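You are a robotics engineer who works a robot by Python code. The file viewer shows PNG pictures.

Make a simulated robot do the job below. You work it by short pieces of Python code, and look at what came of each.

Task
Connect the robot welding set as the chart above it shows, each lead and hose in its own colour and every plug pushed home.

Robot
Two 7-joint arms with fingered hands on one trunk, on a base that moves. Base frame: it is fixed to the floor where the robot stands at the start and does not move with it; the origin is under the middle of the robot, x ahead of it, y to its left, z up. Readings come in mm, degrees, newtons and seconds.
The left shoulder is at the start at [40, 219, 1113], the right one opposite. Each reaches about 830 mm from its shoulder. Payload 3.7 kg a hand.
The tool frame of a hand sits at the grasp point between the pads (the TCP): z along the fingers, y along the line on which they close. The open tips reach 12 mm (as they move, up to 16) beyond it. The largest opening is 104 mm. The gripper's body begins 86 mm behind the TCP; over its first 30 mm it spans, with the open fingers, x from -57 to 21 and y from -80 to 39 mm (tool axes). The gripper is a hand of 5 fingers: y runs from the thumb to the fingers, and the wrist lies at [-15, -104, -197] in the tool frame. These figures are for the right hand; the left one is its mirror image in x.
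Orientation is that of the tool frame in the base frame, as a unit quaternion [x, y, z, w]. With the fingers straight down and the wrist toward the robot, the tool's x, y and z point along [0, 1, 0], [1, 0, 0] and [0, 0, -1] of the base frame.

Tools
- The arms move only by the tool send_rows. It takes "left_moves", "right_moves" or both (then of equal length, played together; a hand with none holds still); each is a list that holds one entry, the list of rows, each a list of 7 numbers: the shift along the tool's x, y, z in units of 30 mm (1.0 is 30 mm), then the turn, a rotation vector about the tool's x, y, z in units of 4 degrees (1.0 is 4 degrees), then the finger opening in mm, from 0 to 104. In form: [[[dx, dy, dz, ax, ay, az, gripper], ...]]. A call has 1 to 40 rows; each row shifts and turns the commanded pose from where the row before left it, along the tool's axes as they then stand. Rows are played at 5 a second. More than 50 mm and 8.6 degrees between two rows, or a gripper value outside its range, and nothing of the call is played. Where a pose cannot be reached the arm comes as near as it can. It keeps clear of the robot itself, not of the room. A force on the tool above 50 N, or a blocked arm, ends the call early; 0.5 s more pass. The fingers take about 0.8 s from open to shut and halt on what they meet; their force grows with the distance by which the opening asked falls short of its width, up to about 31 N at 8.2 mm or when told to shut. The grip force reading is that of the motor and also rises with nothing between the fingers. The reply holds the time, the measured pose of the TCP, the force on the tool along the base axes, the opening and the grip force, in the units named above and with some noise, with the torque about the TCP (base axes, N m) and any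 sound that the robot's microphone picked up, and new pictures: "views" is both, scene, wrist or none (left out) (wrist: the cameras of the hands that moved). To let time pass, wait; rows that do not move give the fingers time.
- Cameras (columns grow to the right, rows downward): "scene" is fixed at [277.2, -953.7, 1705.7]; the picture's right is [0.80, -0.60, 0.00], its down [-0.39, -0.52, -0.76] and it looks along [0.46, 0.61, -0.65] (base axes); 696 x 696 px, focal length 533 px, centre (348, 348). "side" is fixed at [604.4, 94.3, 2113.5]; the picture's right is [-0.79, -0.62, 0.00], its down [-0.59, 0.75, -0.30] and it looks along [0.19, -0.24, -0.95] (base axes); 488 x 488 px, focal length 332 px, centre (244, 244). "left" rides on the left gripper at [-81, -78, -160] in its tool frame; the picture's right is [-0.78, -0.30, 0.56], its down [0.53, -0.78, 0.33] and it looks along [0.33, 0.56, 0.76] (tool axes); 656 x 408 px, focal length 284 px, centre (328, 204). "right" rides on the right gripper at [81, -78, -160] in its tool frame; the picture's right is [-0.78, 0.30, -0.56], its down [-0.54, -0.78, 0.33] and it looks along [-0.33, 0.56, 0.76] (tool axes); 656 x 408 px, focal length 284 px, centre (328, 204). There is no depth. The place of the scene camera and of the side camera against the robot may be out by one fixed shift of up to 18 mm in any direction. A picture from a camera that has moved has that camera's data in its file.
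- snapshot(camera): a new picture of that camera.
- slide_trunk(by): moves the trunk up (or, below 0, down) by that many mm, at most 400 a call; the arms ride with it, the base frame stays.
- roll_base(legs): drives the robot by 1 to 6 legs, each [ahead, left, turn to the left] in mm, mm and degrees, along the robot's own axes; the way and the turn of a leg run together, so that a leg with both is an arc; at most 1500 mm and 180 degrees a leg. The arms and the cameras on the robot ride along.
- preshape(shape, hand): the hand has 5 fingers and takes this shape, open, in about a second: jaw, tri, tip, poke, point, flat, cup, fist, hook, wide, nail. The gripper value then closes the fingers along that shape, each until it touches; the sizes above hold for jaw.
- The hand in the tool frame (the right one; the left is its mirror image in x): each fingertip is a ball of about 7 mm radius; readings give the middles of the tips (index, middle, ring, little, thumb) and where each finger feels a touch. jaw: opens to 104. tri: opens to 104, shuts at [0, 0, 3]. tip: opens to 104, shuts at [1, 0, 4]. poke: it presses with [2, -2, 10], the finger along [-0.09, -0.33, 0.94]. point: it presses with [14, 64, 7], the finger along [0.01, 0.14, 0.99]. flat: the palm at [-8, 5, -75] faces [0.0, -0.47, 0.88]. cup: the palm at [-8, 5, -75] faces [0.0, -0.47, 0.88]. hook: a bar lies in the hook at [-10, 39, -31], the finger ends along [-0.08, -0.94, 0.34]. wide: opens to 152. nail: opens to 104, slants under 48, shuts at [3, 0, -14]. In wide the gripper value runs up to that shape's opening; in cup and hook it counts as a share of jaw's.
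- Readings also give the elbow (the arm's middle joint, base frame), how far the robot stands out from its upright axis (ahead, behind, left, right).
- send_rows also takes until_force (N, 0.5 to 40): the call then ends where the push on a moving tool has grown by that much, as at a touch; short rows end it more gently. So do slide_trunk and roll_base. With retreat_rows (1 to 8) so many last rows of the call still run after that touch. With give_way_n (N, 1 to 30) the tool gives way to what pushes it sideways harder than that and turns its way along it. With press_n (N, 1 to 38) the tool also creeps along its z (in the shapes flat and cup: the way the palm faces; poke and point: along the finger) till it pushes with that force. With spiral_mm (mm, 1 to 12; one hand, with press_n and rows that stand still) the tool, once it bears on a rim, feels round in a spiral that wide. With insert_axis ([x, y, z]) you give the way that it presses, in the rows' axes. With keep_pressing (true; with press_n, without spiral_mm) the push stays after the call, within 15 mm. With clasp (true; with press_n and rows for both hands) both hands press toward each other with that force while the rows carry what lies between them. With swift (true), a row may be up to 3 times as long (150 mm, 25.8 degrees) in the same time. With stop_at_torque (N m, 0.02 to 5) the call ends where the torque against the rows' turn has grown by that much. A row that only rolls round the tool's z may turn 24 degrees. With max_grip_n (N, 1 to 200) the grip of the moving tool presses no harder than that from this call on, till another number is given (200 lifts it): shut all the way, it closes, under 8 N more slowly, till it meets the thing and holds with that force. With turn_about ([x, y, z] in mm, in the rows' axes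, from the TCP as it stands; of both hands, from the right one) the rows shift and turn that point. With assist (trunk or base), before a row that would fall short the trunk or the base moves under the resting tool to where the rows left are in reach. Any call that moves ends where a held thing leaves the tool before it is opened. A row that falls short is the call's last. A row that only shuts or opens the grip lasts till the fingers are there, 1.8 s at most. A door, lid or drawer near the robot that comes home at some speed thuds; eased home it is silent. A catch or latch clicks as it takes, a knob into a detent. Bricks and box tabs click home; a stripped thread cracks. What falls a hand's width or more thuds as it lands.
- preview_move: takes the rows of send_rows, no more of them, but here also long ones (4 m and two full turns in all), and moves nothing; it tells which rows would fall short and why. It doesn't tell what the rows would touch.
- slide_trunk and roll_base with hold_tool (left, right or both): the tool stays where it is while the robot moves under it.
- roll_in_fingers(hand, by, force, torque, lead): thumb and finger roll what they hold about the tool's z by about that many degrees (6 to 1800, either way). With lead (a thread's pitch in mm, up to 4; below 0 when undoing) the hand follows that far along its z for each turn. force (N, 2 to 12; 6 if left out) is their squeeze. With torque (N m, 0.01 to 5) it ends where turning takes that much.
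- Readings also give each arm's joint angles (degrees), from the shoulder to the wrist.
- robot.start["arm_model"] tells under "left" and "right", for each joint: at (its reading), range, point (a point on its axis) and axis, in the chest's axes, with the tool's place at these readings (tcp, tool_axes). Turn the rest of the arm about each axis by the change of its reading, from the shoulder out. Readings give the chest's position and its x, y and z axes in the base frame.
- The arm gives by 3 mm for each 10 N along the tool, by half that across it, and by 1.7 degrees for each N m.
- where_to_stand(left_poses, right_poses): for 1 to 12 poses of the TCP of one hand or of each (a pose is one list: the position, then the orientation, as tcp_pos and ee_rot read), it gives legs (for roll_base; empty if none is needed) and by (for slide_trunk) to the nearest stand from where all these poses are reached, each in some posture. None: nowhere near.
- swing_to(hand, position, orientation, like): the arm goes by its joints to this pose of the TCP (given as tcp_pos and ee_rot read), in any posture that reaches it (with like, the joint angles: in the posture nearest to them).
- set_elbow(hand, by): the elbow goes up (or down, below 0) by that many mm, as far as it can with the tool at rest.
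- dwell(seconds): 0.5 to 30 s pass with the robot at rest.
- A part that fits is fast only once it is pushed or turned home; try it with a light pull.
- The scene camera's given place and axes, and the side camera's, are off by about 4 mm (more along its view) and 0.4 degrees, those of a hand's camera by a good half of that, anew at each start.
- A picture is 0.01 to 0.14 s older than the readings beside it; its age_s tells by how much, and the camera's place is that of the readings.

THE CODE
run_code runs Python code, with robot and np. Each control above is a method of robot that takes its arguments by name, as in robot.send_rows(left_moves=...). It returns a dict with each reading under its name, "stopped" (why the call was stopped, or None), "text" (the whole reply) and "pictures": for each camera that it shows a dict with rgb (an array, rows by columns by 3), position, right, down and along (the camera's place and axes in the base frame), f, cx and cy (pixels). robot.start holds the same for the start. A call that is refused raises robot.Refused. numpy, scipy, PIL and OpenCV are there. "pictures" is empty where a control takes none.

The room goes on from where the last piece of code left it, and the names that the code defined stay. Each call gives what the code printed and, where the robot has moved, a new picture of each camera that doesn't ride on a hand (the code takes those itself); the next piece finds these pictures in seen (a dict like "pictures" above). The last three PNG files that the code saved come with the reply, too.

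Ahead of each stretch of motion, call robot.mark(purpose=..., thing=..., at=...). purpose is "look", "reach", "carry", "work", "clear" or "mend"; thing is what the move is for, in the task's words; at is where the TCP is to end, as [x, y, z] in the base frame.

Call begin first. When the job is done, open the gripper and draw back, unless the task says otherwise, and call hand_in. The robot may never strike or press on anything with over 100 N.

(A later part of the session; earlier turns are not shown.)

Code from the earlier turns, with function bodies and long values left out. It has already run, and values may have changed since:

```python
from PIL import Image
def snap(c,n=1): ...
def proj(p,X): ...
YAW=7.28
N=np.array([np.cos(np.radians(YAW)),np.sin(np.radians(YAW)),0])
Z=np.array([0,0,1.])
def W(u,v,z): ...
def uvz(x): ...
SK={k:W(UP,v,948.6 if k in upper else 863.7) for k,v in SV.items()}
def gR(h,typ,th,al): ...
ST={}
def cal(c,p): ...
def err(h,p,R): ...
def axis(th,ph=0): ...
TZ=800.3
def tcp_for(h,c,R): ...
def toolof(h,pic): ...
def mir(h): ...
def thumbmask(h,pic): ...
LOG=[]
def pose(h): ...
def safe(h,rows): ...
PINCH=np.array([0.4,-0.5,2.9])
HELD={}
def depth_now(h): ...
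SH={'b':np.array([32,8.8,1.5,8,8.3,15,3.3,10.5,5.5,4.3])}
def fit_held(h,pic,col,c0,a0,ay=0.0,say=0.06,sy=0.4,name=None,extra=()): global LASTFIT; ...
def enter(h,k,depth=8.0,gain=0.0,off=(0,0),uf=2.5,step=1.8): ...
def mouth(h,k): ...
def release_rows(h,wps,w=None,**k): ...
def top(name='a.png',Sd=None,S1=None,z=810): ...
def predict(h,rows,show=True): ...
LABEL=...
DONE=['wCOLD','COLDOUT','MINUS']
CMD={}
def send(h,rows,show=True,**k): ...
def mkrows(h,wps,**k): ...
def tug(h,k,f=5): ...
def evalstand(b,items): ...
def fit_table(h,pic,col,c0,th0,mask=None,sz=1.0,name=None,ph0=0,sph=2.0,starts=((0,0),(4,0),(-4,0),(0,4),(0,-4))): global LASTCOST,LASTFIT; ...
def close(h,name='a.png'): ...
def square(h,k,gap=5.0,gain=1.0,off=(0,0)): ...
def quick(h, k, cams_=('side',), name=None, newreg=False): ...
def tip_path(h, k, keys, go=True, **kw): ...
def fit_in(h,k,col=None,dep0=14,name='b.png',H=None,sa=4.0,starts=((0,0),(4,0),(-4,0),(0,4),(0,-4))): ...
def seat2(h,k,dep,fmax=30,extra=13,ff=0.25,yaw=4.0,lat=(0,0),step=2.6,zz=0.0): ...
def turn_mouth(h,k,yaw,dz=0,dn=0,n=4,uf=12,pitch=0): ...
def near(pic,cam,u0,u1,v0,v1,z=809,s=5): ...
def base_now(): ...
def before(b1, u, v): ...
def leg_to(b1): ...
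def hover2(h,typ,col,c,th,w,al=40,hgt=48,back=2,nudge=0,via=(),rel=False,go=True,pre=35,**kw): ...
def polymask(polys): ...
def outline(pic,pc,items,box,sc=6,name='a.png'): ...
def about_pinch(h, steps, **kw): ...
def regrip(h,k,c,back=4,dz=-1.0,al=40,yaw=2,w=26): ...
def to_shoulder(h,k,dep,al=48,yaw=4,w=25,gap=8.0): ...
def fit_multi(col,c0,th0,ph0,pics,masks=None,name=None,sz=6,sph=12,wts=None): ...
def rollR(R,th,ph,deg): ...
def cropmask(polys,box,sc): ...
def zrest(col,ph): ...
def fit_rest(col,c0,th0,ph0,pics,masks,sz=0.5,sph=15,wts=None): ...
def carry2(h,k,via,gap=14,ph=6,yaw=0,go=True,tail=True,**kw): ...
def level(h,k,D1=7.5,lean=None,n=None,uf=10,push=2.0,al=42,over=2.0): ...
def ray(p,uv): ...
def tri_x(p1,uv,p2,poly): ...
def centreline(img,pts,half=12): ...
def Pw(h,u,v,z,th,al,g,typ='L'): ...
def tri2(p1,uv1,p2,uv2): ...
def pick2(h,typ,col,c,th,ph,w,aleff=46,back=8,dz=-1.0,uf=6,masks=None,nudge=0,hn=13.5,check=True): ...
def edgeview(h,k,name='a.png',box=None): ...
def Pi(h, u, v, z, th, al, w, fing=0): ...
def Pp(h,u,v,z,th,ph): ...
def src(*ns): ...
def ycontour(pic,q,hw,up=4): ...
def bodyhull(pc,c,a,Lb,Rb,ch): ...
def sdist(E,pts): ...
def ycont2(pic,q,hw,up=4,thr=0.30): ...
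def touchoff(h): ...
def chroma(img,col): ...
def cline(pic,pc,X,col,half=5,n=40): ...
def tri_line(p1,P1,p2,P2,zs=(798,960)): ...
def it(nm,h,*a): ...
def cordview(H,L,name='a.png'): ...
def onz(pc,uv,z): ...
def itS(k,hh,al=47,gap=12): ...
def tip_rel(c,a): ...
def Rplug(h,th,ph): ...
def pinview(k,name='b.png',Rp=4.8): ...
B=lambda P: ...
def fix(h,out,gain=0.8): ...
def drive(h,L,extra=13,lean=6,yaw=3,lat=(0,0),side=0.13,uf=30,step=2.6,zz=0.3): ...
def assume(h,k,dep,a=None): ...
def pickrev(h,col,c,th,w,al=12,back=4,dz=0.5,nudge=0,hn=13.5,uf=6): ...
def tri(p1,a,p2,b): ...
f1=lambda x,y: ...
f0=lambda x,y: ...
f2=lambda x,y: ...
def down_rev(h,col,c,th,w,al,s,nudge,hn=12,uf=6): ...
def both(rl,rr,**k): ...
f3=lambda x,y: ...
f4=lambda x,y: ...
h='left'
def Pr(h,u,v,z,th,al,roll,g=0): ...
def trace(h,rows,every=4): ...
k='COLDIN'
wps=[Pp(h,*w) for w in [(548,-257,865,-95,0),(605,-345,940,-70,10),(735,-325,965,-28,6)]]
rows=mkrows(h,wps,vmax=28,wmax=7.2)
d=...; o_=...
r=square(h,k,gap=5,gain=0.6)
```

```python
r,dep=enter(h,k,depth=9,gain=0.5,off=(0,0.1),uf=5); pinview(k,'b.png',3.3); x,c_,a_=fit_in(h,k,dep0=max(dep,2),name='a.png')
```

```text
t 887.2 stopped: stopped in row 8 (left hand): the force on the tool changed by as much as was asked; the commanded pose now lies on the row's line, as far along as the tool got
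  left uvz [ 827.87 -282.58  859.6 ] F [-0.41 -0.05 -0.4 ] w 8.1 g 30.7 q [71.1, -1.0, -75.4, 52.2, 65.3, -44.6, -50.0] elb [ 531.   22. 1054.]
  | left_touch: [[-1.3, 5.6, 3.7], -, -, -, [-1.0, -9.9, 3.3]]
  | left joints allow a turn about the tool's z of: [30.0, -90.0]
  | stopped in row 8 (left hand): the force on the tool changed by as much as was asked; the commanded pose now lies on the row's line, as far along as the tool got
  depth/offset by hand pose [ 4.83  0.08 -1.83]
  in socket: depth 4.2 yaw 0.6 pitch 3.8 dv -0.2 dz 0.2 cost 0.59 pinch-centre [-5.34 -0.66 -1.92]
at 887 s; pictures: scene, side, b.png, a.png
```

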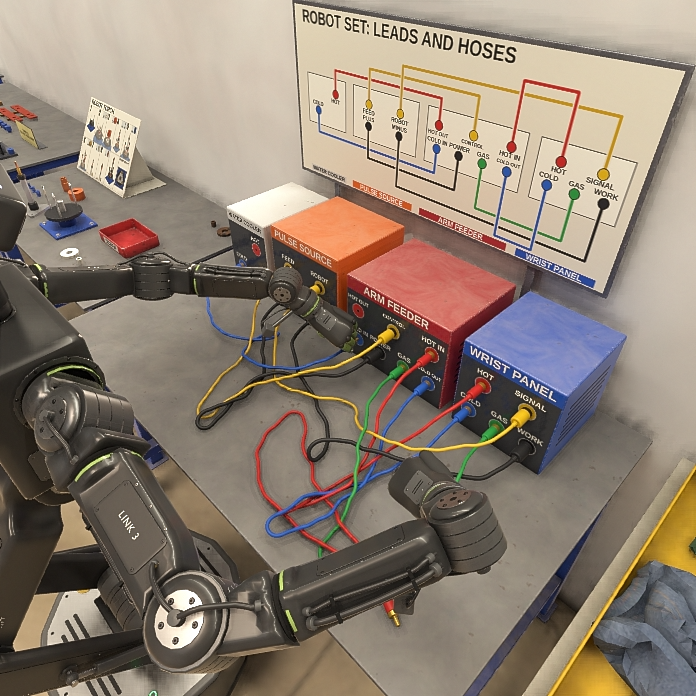

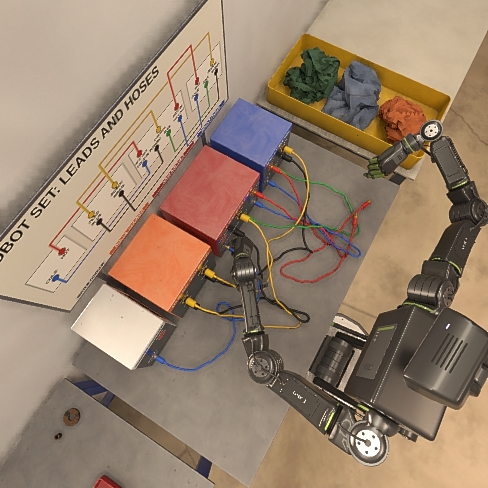

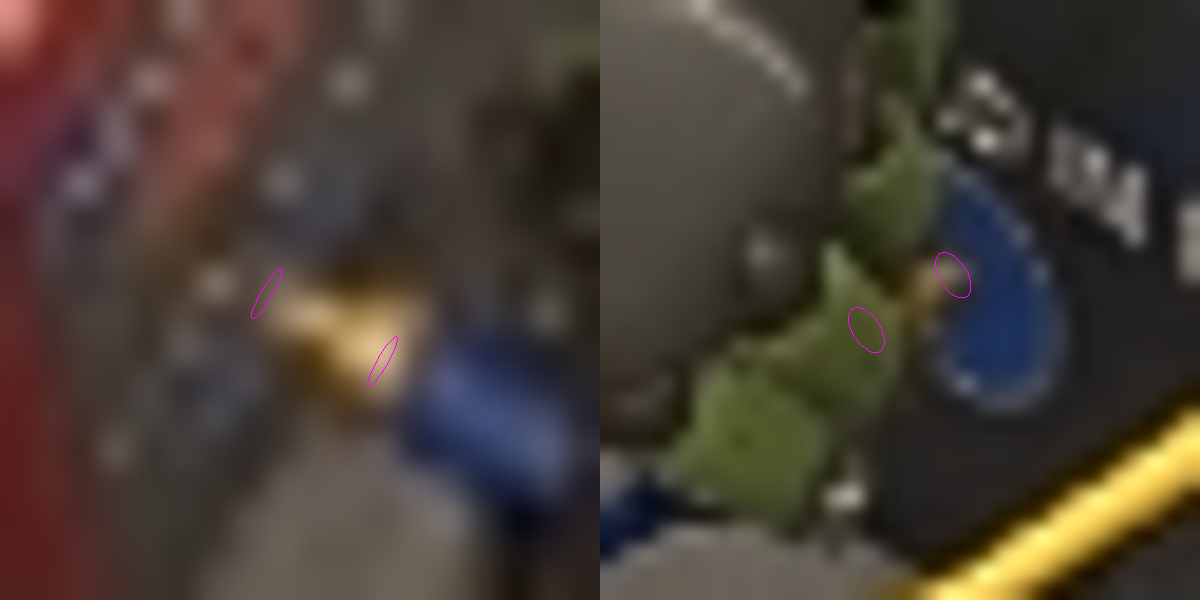

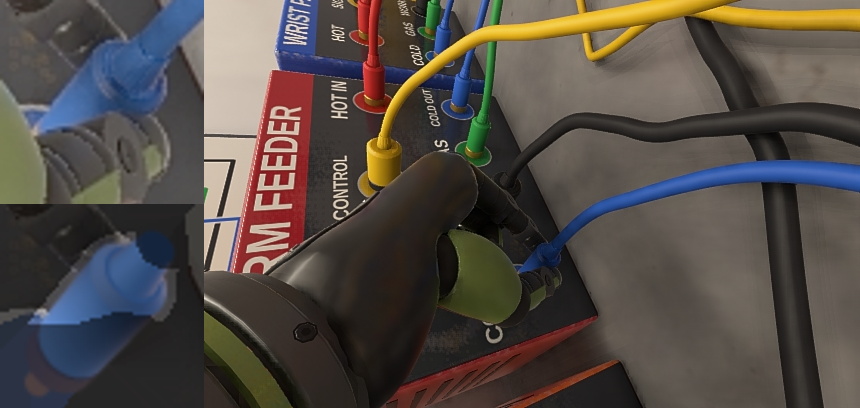

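```python
r=about_pinch(h,[(1.2,0.2,1.6,0,0),(3.0,0.3,2.8,0,0.5),(4.8,0.3,2.9,0,2.5),(5.8,0.3,2.9,0,5.5),(6.4,0.3,2.9,0,8.5),(6.8,0.3,2.9,0,11)],until_force=14); depth_now(h); mouth(h,k)
x,c_,a_=fit_in(h,k,dep0=8,name='a.png')
```

```text
t 889.0 stopped: None
  left uvz [ 832.21 -282.53  862.1 ] F [-2.62 -0.77 -3.3 ] w 8.1 g 31.0 q [68.6, 2.7, -78.3, 61.2, 49.8, -38.1, -40.1] elb [ 527.   44. 1037.]
  | left_touch: [[-0.9, 7.0, 3.9], -, -, -, [-1.2, -9.8, 2.5]]
  | left joints allow a turn about the tool's z of: [50.0, -70.0]
  depth/offset by hand pose [8.45 0.02 9.06]
  F [-2.62 -0.77 -3.3 ] moment about mouth [-0.024, -0.044, -0.044] tips [[-1.2, 10.0, 3.8], [-1.0, -13.9, 1.9]]
  in socket: depth 7.8 yaw 0.3 pitch 1.9 dv 0.1 dz 0.5 cost 0.57 pinch-centre [-4.94 -1.27 -1.13]
at 889 s; pictures: scene, side, a.png
```

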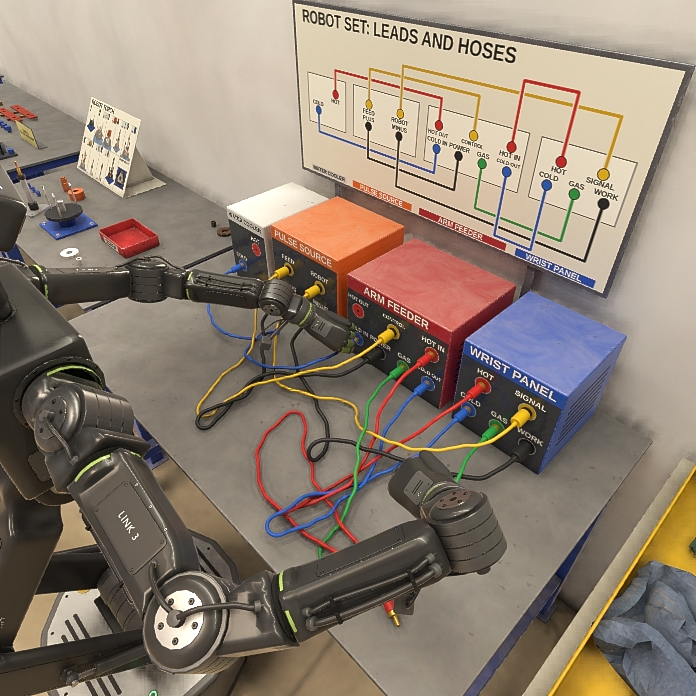

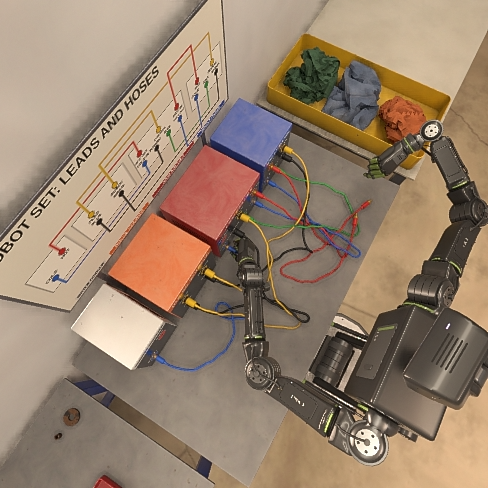

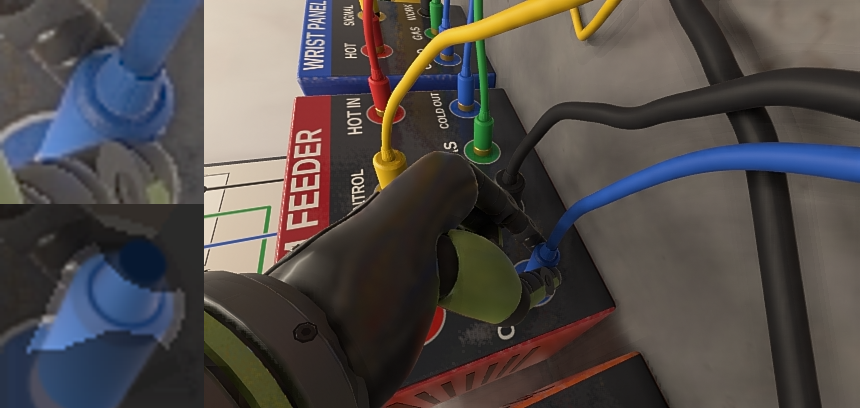

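```python
assume(h,k,7.8)
r,sn=drive(h,6.0,extra=11,lean=2,yaw=3,step=2.3,lat=(0,-0.2)); print(sn)
x,c_,a_=fit_in(h,k,dep0=14)
```

```text
t 890.9 stopped: None
  left uvz [ 841.62 -283.03  863.3 ] F [-19.68   1.41  -1.9 ] w 8.5 g 31.6 q [69.1, 2.1, -78.7, 57.7, 55.0, -34.9, -47.7] elb [ 528.   40. 1040.]
  | left_touch: [[-2.1, 5.3, 4.2], -, -, -, [-2.5, -10.2, 1.3]]
  | left joints allow a turn about the tool's z of: [40.0, -60.0]
  | heard: snap
  depth/offset by hand pose [16.3  -0.44  1.78]
  F [-19.68   1.41  -1.9 ] moment about mouth [0.035, 0.047, -0.053] tips [[-2.2, 9.5, 4.0], [-2.5, -14.9, 1.4]]
True
  in socket: depth 13.7 yaw -0.4 pitch 0.8 dv 0.2 dz 0.1 cost 0.63 pinch-centre [-3.12 -0.79 -0.83]
at 891 s; pictures: scene, side, b.png
```

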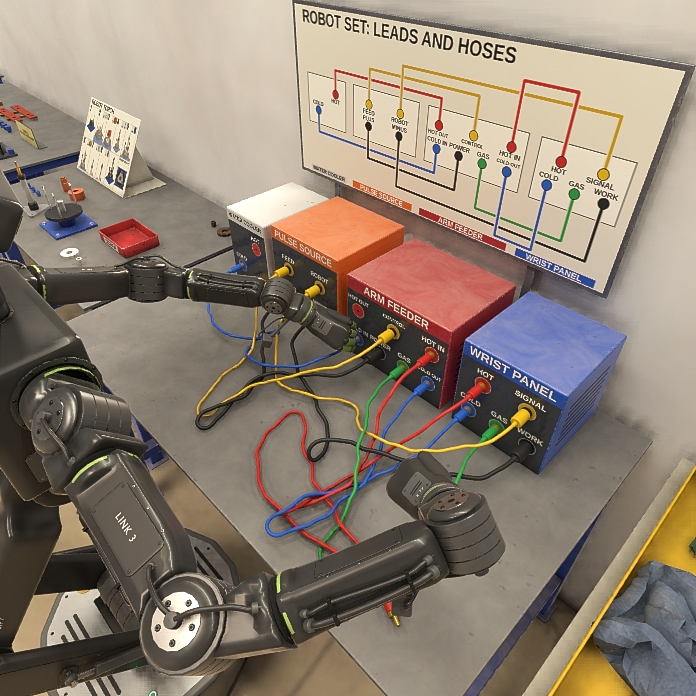

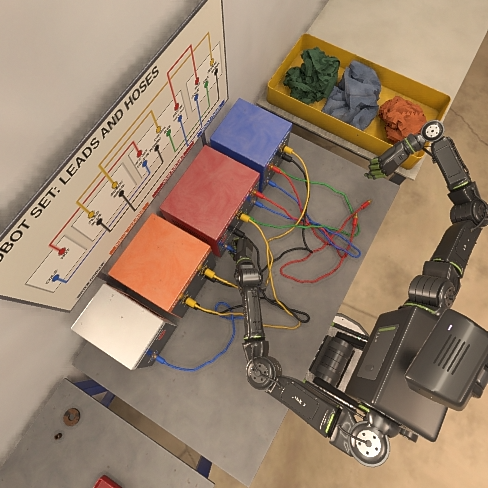

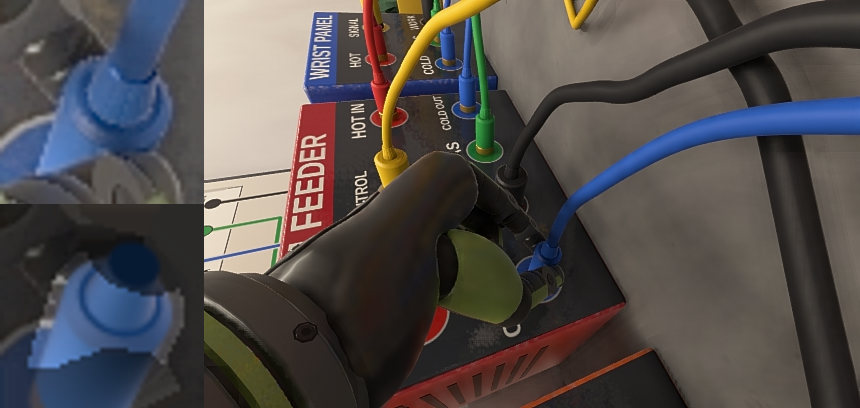

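```python
r,dep=tug(h,k); x,c_,a_=fit_in(h,k,dep0=14,name=None)
Sd=snap('side',16); S1=snap('scene',16); pS=cal('side',Sd); pS1=cal('scene',S1)
X=[W(u,v,806) for u,v in ((528,-500),(545,-465),(568,-430),(580,-400),(610,-370),(636,-340),(632,-315),(600,-311),(550,-320),(510,-340),(485,-375),(462,-420),(450,-465))]
c_side=cline(Sd,pS,X,'r',half=2.5,n=50); c_scene=cline(S1,pS1,X,'r',half=4,n=50)
Lr=tri_line(pS1,c_scene[::2],pS,c_side,zs=(795,850)); print(Lr.round(1))
Image.fromarray(np.hstack([near(Sd,'side',380,700,-800,-280,806,1.5),near(S1,'scene',380,700,-800,-280,806,1.5)])).save('b.png')
HR=snap('right',6); Image.fromarray(HR['rgb']).resize((1312,816),Image.BICUBIC).save('a.png')
```

```text
pull L 14.4 F [ 4.48 -0.47 -1.8 ] None []
  depth/offset by hand pose [12.44 -0.98  1.63]
  in socket: depth 14.8 yaw -0.5 pitch 0.5 dv 0.2 dz 0.1 cost 0.62 pinch-centre [-5.05 -0.53 -0.32]
[[ 537.2 -503.9  807.7    0.5]
 [ 542.3 -483.6  805.     0. ]
 [ 552.3 -470.4  808.1    0. ]
 [ 561.1 -459.2  816.4    0.4]
 [ 570.7 -430.1  803.4    0. ]
 [ 579.2 -411.6  803.3    0. ]
 [ 589.  -398.1  805.4    0. ]
 [ 602.1 -386.6  805.4    0. ]
 [ 618.8 -372.3  803.5    0. ]
 [ 635.3 -348.7  796.8    0.1]
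 [ 623.7 -356.3  834.8    0. ]
 [ 632.7 -316.1  806.9    0.1]
 [ 614.6 -311.2  806.6    0. ]
 [ 592.7 -315.1  805.6    0. ]
 [ 573.  -318.3  805.3    0. ]
 [ 554.5 -320.3  805.4    0. ]
 [ 536.4 -330.   805.1    0. ]
 [ 519.6 -339.9  805.7    0. ]
 [ 504.2 -350.1  806.6    0. ]
 [ 497.9 -359.7  796.7    0. ]
 [ 481.8 -384.5  808.9    0. ]
 [ 460.1 -418.7  836.     0. ]
 [ 460.  -419.8  811.2    0. ]
 [ 453.5 -437.5  809.8    0. ]
 [ 448.9 -461.   815.9    0.1]]
at 893 s; pictures: scene, side, b.png, a.png
```

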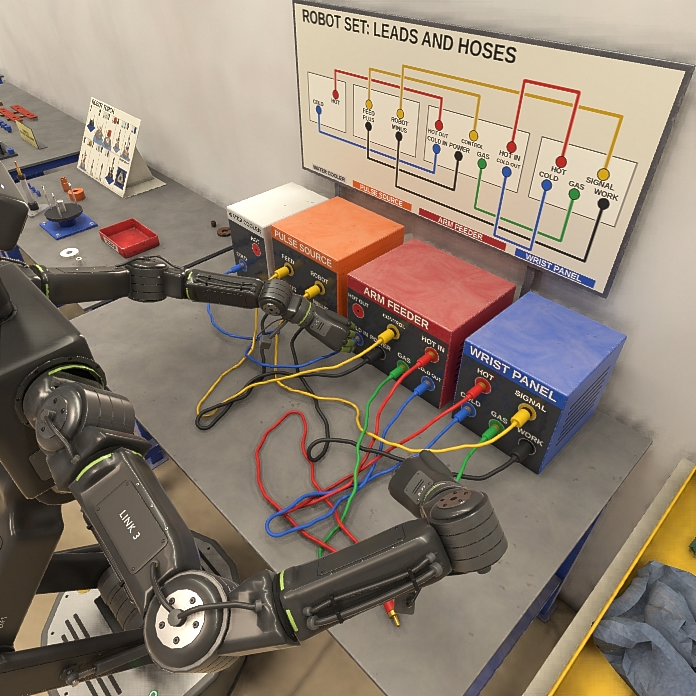

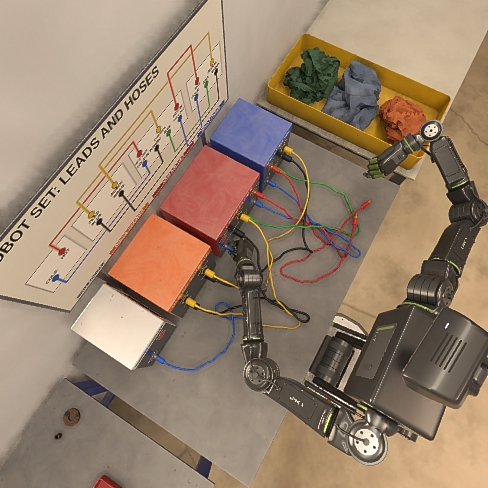

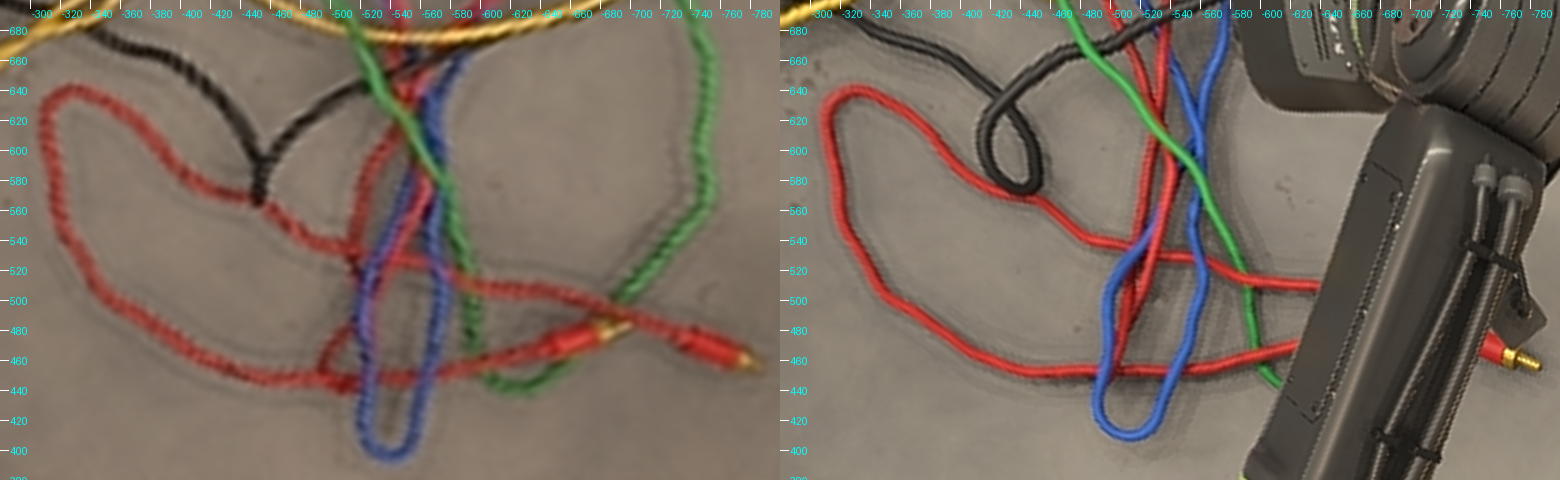

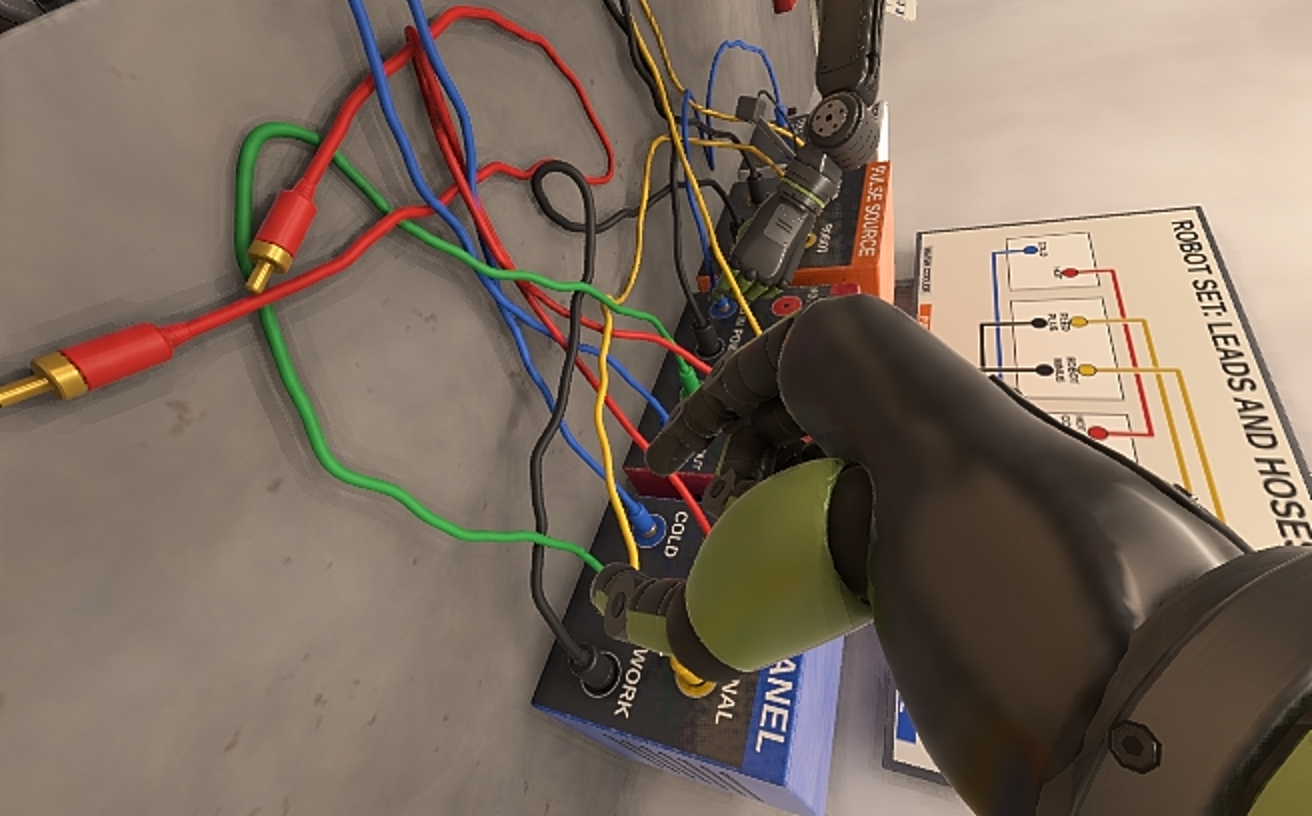

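```python
DONE.append('COLDIN'); pR=cal('right',HR)
P1=fit_multi('r',W(*onz(pR,(288/2,222/2),812)),YAW-70,-3,[pR,pS],sz=4,sph=8)
P2=fit_multi('r',W(*onz(pR,(120/2,355/2),809.5)),YAW-112,0,[pR,pS],sz=1,sph=4)
outline(HR,pR,[(P1[0],axis(P1[1],P1[2]),SH['r']),(P2[0],axis(P2[1],P2[2]),SH['r'])],np.array((0,0,260,220)),5,'a.png')
u1,v1,_=uvz(P1[0]); t1=P1[1]-YAW
for b in [(189,-170,0,1150),(189,-250,0,1150),(100,-170,0,1150),(100,-250,0,1150),(30,-250,0,1150),(100,-330,0,1150)]:
    evalstand(b,[it('P1 ins','right',u1,v1,810,t1,47),it('P1 up','right',u1,v1,910,t1,47),it('ring','left',450,-440,850,-60,0),it('ring2','left',450,-440,850,-30,0),it('end','left',430,200,870,-60,-10)])
```

```text
multi: uvz [ 474.48 -651.41  811.35] th rel -72.8 pitch -3.2 cost 1.80
  multi: uvz [ 469.4  -749.13  807.65] th rel -111.7 pitch -5.5 cost 1.36
(189, -170, 0, 1150) P1 ins:ok L276 m4=10 el1184 | P1 up:NO L238 m4=2 el1276 | ring:NO L545 m2=2 el1083 | ring2:ok L510 m2=5 el1068 | end:ok L364 m6=12 el1123
(189, -250, 0, 1150) P1 ins:NO L238 m4=2 el1111 | P1 up:NO L237 m4=2 el1223 | ring:ok L501 m2=12 el1085 | ring2:ok L448 m2=20 el1052 | end:ok L405 m6=7 el1132
(100, -170, 0, 1150) P1 ins:ok L321 m4=20 el1134 | P1 up:ok L273 m4=9 el1188 | ring:NO L576 m2=2 el1090 | ring2:ok L564 m2=2 el1074 | end:ok L443 m6=10 el1126
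(100, -250, 0, 1150) P1 ins:ok L288 m4=13 el1075 | P1 up:NO L237 m4=2 el1119 | ring:ok L562 m2=7 el1086 | ring2:ok L510 m2=18 el1082 | end:ok L478 m6=5 el1128
(30, -250, 0, 1150) P1 ins:ok L340 m4=24 el1048 | P1 up:ok L294 m4=14 el1098 | ring:NO L596 m2=2 el1091 | ring2:ok L563 m2=13 el1083 | end:ok L538 m6=4 el1132
(100, -330, 0, 1150) P1 ins:ok L275 m4=10 el997 | P1 up:NO L237 m4=2 el993 | ring:ok L512 m2=23 el1091 | ring2:ok L462 m2=33 el1081 | end:ok L522 m6=2 el1133
at 893 s; pictures: a.png
```

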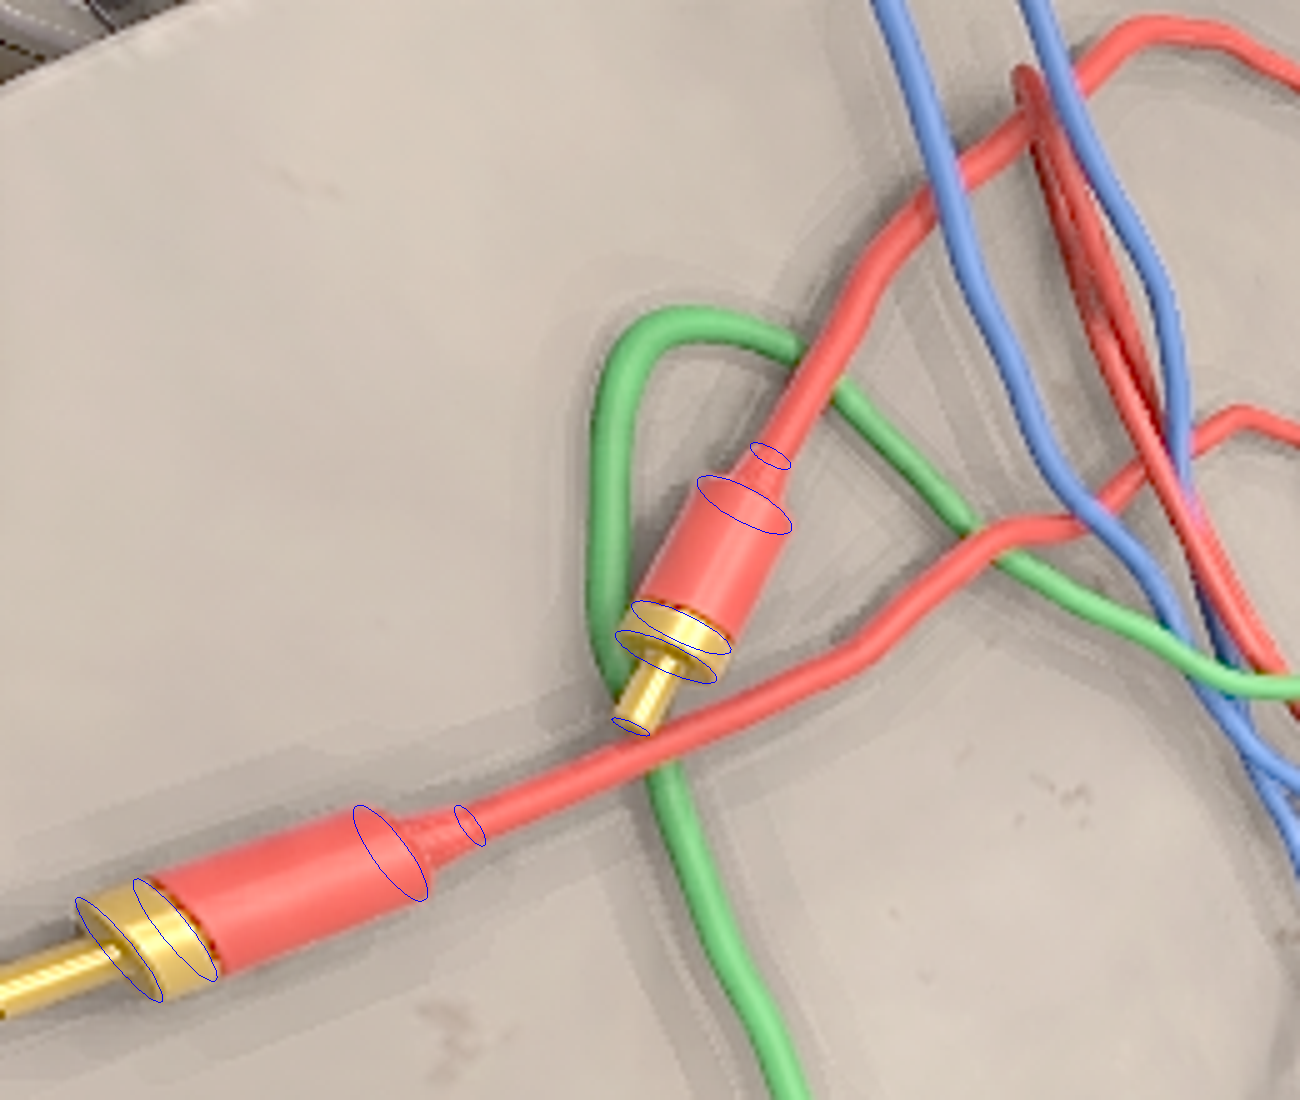

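```python
h='right'; CMD.clear(); c1,th1,ph1=P1[0],P1[1],P1[2]
Rg=gR(h,'L',th1,42); pt=tcp_for(h,c1-7*axis(th1),Rg); Rp=gR(h,'L',th1,45); pp=tcp_for(h,c1-7*axis(th1),Rp)
wps=[Pw(h,510,-700,930,-40,40,28),(pt+45*Z,Rg,26),(pp,Rp,26),Pw(h,490,-665,850,-62,47,26),Pw(h,530,-680,910,-48,52,26)]
rows=mkrows(h,wps,vmax=30,wmax=7); trace(h,rows,2); print(len(rows),robot.preview_move(right_moves=[rows[:40]])['text'][:400]); CMD.clear()
b=(189,-170,0,1150)
evalstand(b,[it('r%d/%d'%(t,a),'left',465,-420,840,t,a) for t,a in ((-45,25),(-30,15),(-60,30),(-20,10))])
evalstand(b,[it('r%d/%d'%(t,a),'left',510,-350,825,t,a) for t,a in ((-45,25),(-30,10),(-45,0))])
```

```text
1 [ 535. -746. 1013.] [ 129.  108. -107.   82.  122.  -88. -114.] e0 [ 176. -698. 1098.]
    3 [ 524. -726.  980.] [ 126.  119. -108.  100.  113.  -72. -101.] e0 [ 125. -677. 1065.]
    5 [ 513. -706.  946.] [ 122.  128. -111.  115.   99.  -57.  -85.] e0 [  84. -651. 1048.]
    7 [ 499. -684.  913.] [ 118.  134. -117.  127.   75.  -44.  -60.] e0 [  54. -631. 1045.]
    9 [ 484. -660.  882.] [ 124.  141. -130.  137.   42.  -48.  -33.] e0 [  45. -603. 1007.]
    11 [ 472. -643.  843.] [ 128.  145. -145.  140.   14.  -52.  -14.] e1 [  44. -581.  981.]
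    13 [ 484. -656.  839.] [ 124.  142. -144.  135.   17.  -41.  -19.] e0 [  41. -594. 1000.]
    15 [ 513. -672.  888.] [ 111.  130. -129.  132.   33.  -28.  -26.] e0 [  56. -642. 1071.]
    17 [ 529. -678.  912.] [ 101.  126. -119.  130.   42.  -21.  -31.] e0 [  68. -658. 1108.]
18 every row is in reach
right fingertips at the last pose, as now bent (base frame): [[627.0, -588.0, 911.0], [582.0, -587.0, 950.0], [583.0, -591.0, 967.0], [583.0, -593.0, 980.0], [594.0, -625.0, 912.0]]
(189, -170, 0, 1150) r-45/25:ok L451 m2=17 el1004 | r-30/15:ok L459 m2=14 el1005 | r-60/30:ok L464 m2=17 el1021 | r-20/10:ok L460 m2=13 el1030
(189, -170, 0, 1150) r-45/25:ok L435 m2=29 el997 | r-30/10:ok L455 m2=25 el1016 | r-45/0:ok L514 m2=17 el1064
at 893 s; pictures: scene, side
```

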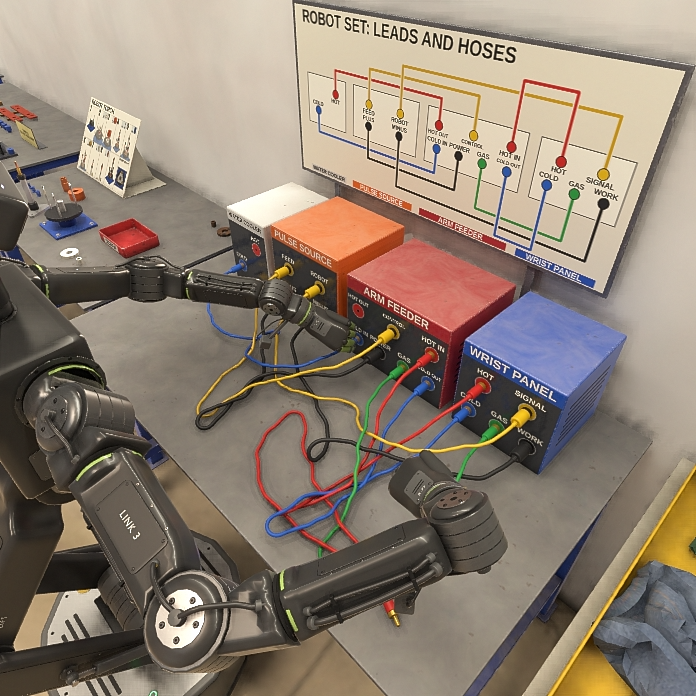

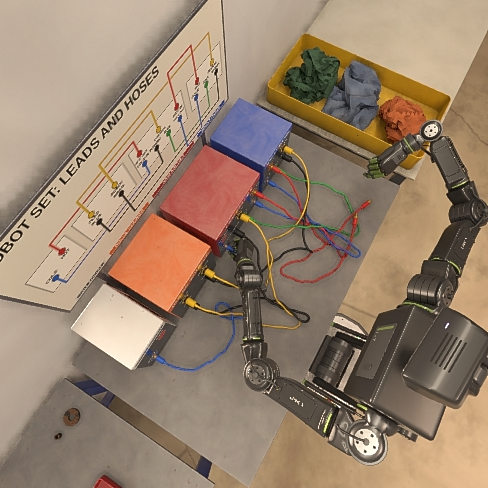

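```python
CMD.clear()
rl=release_rows('left',[Pw('left',745,-280,975,-5,42,32),Pw('left',560,-310,950,-40,25,32)],vmax=30,wmax=7)
rr=mkrows('right',[Pw('right',510,-700,930,-40,40,26),(pt+45*Z,Rg,24)],vmax=22,wmax=6)
robot.mark(purpose="reach",thing="red plug",at=list(pp))
r=both(rl,rr)
if r:
    h='right'; H=snap(h,5); LOG.append(('above r',H,dict(ST))); pc=cal(h,H)
    F=fit_multi('r',c1,th1,ph1,[pc,pR],masks=[thumbmask(h,H),None],sz=3,sph=6)
    q=proj(pc,F[0]).astype(int); im=outline(H,pc,[(F[0],axis(F[1],F[2]),SH['r'])],np.array((q[0]-50,q[1]-51,q[0]+50,q[1]+51)),4,None)
    Image.fromarray(np.hstack([np.array(im)[:408],H['rgb']])).save('a.png')
```

```text
t 897.1 stopped: None
  left uvz [ 555.8  -309.22  955.5 ] F [-0.35  0.45 -0.1 ] w 34.5 g 0.1 q [72.8, 12.1, -72.8, 103.1, 86.8, -64.3, -53.0] elb [ 532.   99. 1064.]
  right uvz [ 471.89 -642.48  861.1 ] F [0.3  0.77 0.  ] w 24.5 g 0.1 q [125.0, 140.2, -141.0, 141.9, 17.4, -53.9, -9.7] elb [  46. -600. 1001.]
  | left joints allow a turn about the tool's z of: [160.0, -130.0]
  | right joints allow a turn about the tool's z of: [10.0, -210.0]
  multi: uvz [ 473.37 -653.96  815.31] th rel -73.8 pitch -1.6 cost 1.45
at 897 s; pictures: scene, side, a.png
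```

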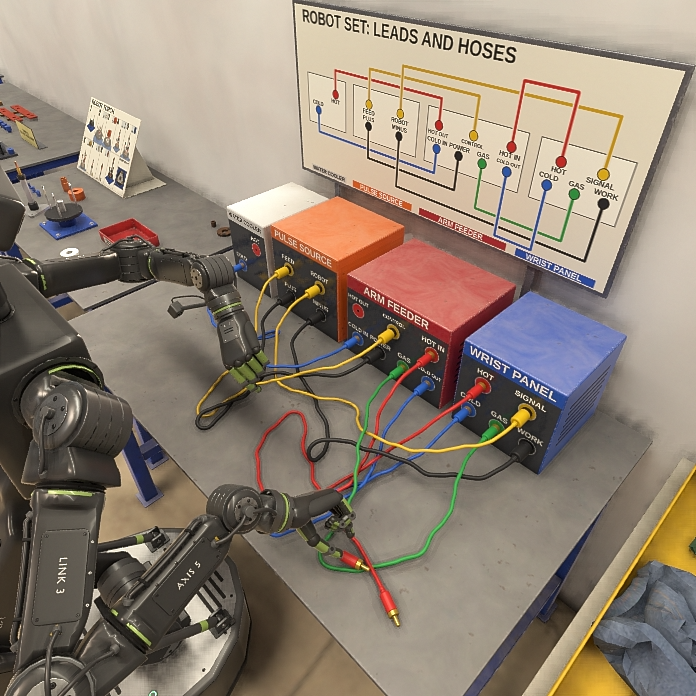

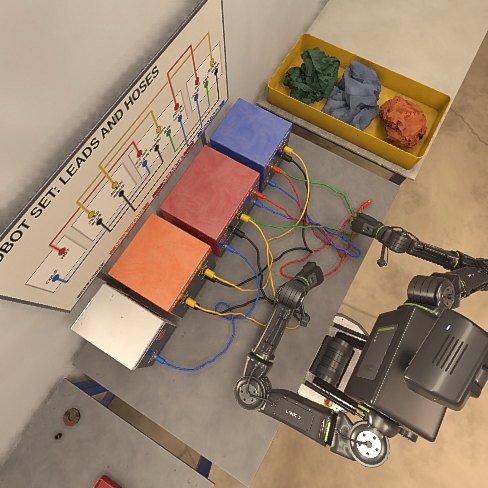

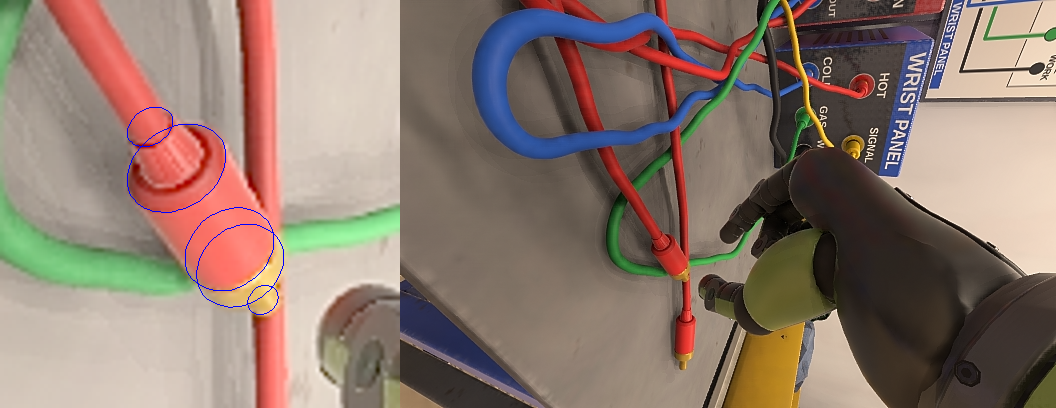

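```python
def down_fw(h,col,c,th,ph,w,aleff=47,back=7,uf=6,extra=()):
    a=axis(th,ph); Rg=gR(h,'L',th,aleff+ph); tgt=c-back*a; tgt[2]=max(tgt[2],TZ+8.7); pt=tcp_for(h,tgt,Rg); y=Rg[:,1]; p,R=pose(h); CMD[h]=None
    rows=mkrows(h,[(pt+max(20,0.5*(p[2]-pt[2]))*Z,Rg,w),(pt,Rg,w)],vmax=5,wmax=5,ease=1,blend=0.25)
    if not safe(h,rows): return None
    r=send(h,rows,until_force=uf); err(h,pt,Rg)
    H=snap(h,4); LOG.append(('open '+col,H,dict(ST))); p,R=toolof(h,H); pc=cal(h,H)
    F=fit_multi(col,c,th,ph,[pc]+list(extra),masks=[thumbmask(h,H)]+[None]*len(extra),sz=2,sph=6); c=F[0]; a=axis(F[1],F[2]); up=np.cross(a,axis(F[1]+90))
    e=c-back*a-(p+R@(PINCH*mir(h))); print('  off: along %.1f side %.1f up %.1f'%(e@a,e@y,e@up))
    cT=R.T@(c-p); cT[1]=0; HELD[h]=dict(col=col,typ='L',cT=cT,cT0=cT,aT=R.T@a,al=aleff)
    q=proj(pc,c).astype(int); outline(H,pc,[(c,a,SH[col])],np.array((q[0]-55,q[1]-60,q[0]+55,q[1]+60)),5,'a.png'); return e@a,e@y,e@up,c,a
out=down_fw(h,'r',F[0]-0.7*Z,F[1],F[2],25,aleff=47,back=7,extra=[pR])
```

```text
t 899.4 stopped: None
  right uvz [ 472.8  -644.81  817.3 ] F [-0.78  0.2  -0.2 ] w 24.6 g 0.0 q [100.5, 112.7, -147.9, 136.4, -17.8, -54.5, 42.8] elb [ 123. -687. 1114.]
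  | right joints allow a turn about the tool's z of: [50.0, -220.0]
  err uvz [-0.03  0.43  0.35] rot [ 0.17 -0.18 -0.51]
  multi: uvz [ 472.96 -654.43  815.8 ] th rel -73.3 pitch -1.2 cost 1.74
  off: along 0.7 side -0.7 up 0.8
at 899 s; pictures: scene, side, a.png
```

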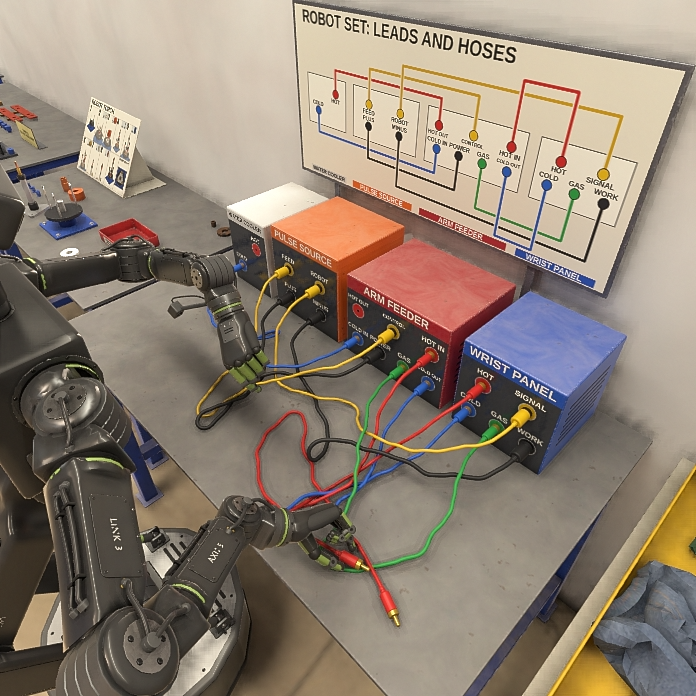

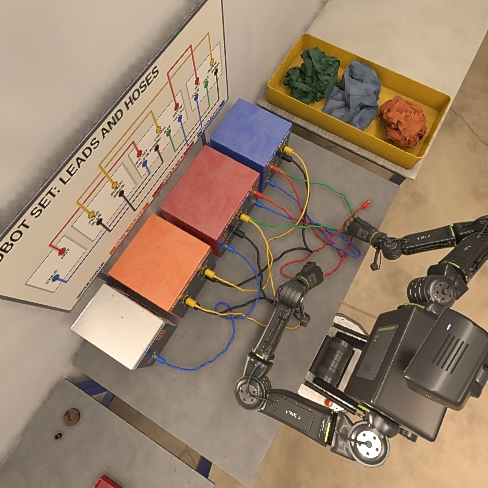

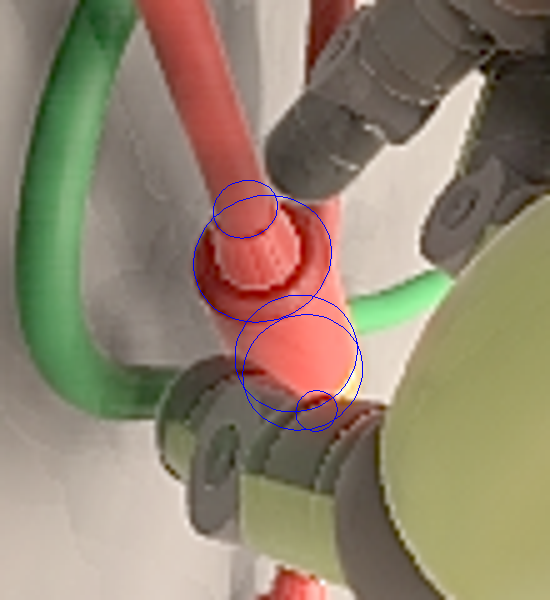

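```python
ok=close(h,'a.png')
if ok:
    CMD[h]=None
    wps=[Pp(h,478,-655,850,-68,4),Pp(h,515,-680,925,-56,14)]
    rows=mkrows(h,wps,vmax=14,wmax=6); predict(h,rows)
    if safe(h,rows):
        robot.mark(purpose="carry",thing="red plug",at=list(wps[-1][0]))
        r=send(h,rows); Sd,S1=top('b.png'); H=snap(h,4); HL=snap('left',4); Image.fromarray(np.hstack([HL['rgb'],H['rgb']])).save('c.png')
```

```text
closed w 10.4 g 30.9 F [-0.3, 0.1, -0.2] touch [[1.5, 6.6, 2.4], None, None, None, [-0.7, -9.6, 2.8]] tips [[1.3, 9.8, 3.1], [-1.0, -15.2, 2.5]]
  held: yaw -72.3 pitch 0.2 cost 1.63 | tool c [-5.68 -2.24  5.69] a [-0.706, 0.036, 0.708] pinch s=-6.2 off [ 1.47 -0.24  1.48]
  hold ok: True
  predicted q [  85.  121. -116.  137.  -11.  -33.   24.] e 0.0 elbow [  81. -669. 1155.] lowest 1123
t 903.5 stopped: None
  right uvz [ 515.9  -677.54  925.9 ] F [-0.38  0.96 -0.2 ] w 10.3 g 31.2 q [78.6, 119.7, -111.7, 137.7, -14.5, -34.5, 30.1] elb [  89. -673. 1169.]
  | right_touch: [[1.5, 6.9, 2.2], -, -, -, [1.1, -10.1, 2.9]]
  | right joints allow a turn about the tool's z of: [80.0, -220.0]
at 904 s; pictures: scene, side, a.png, b.png, c.png
```

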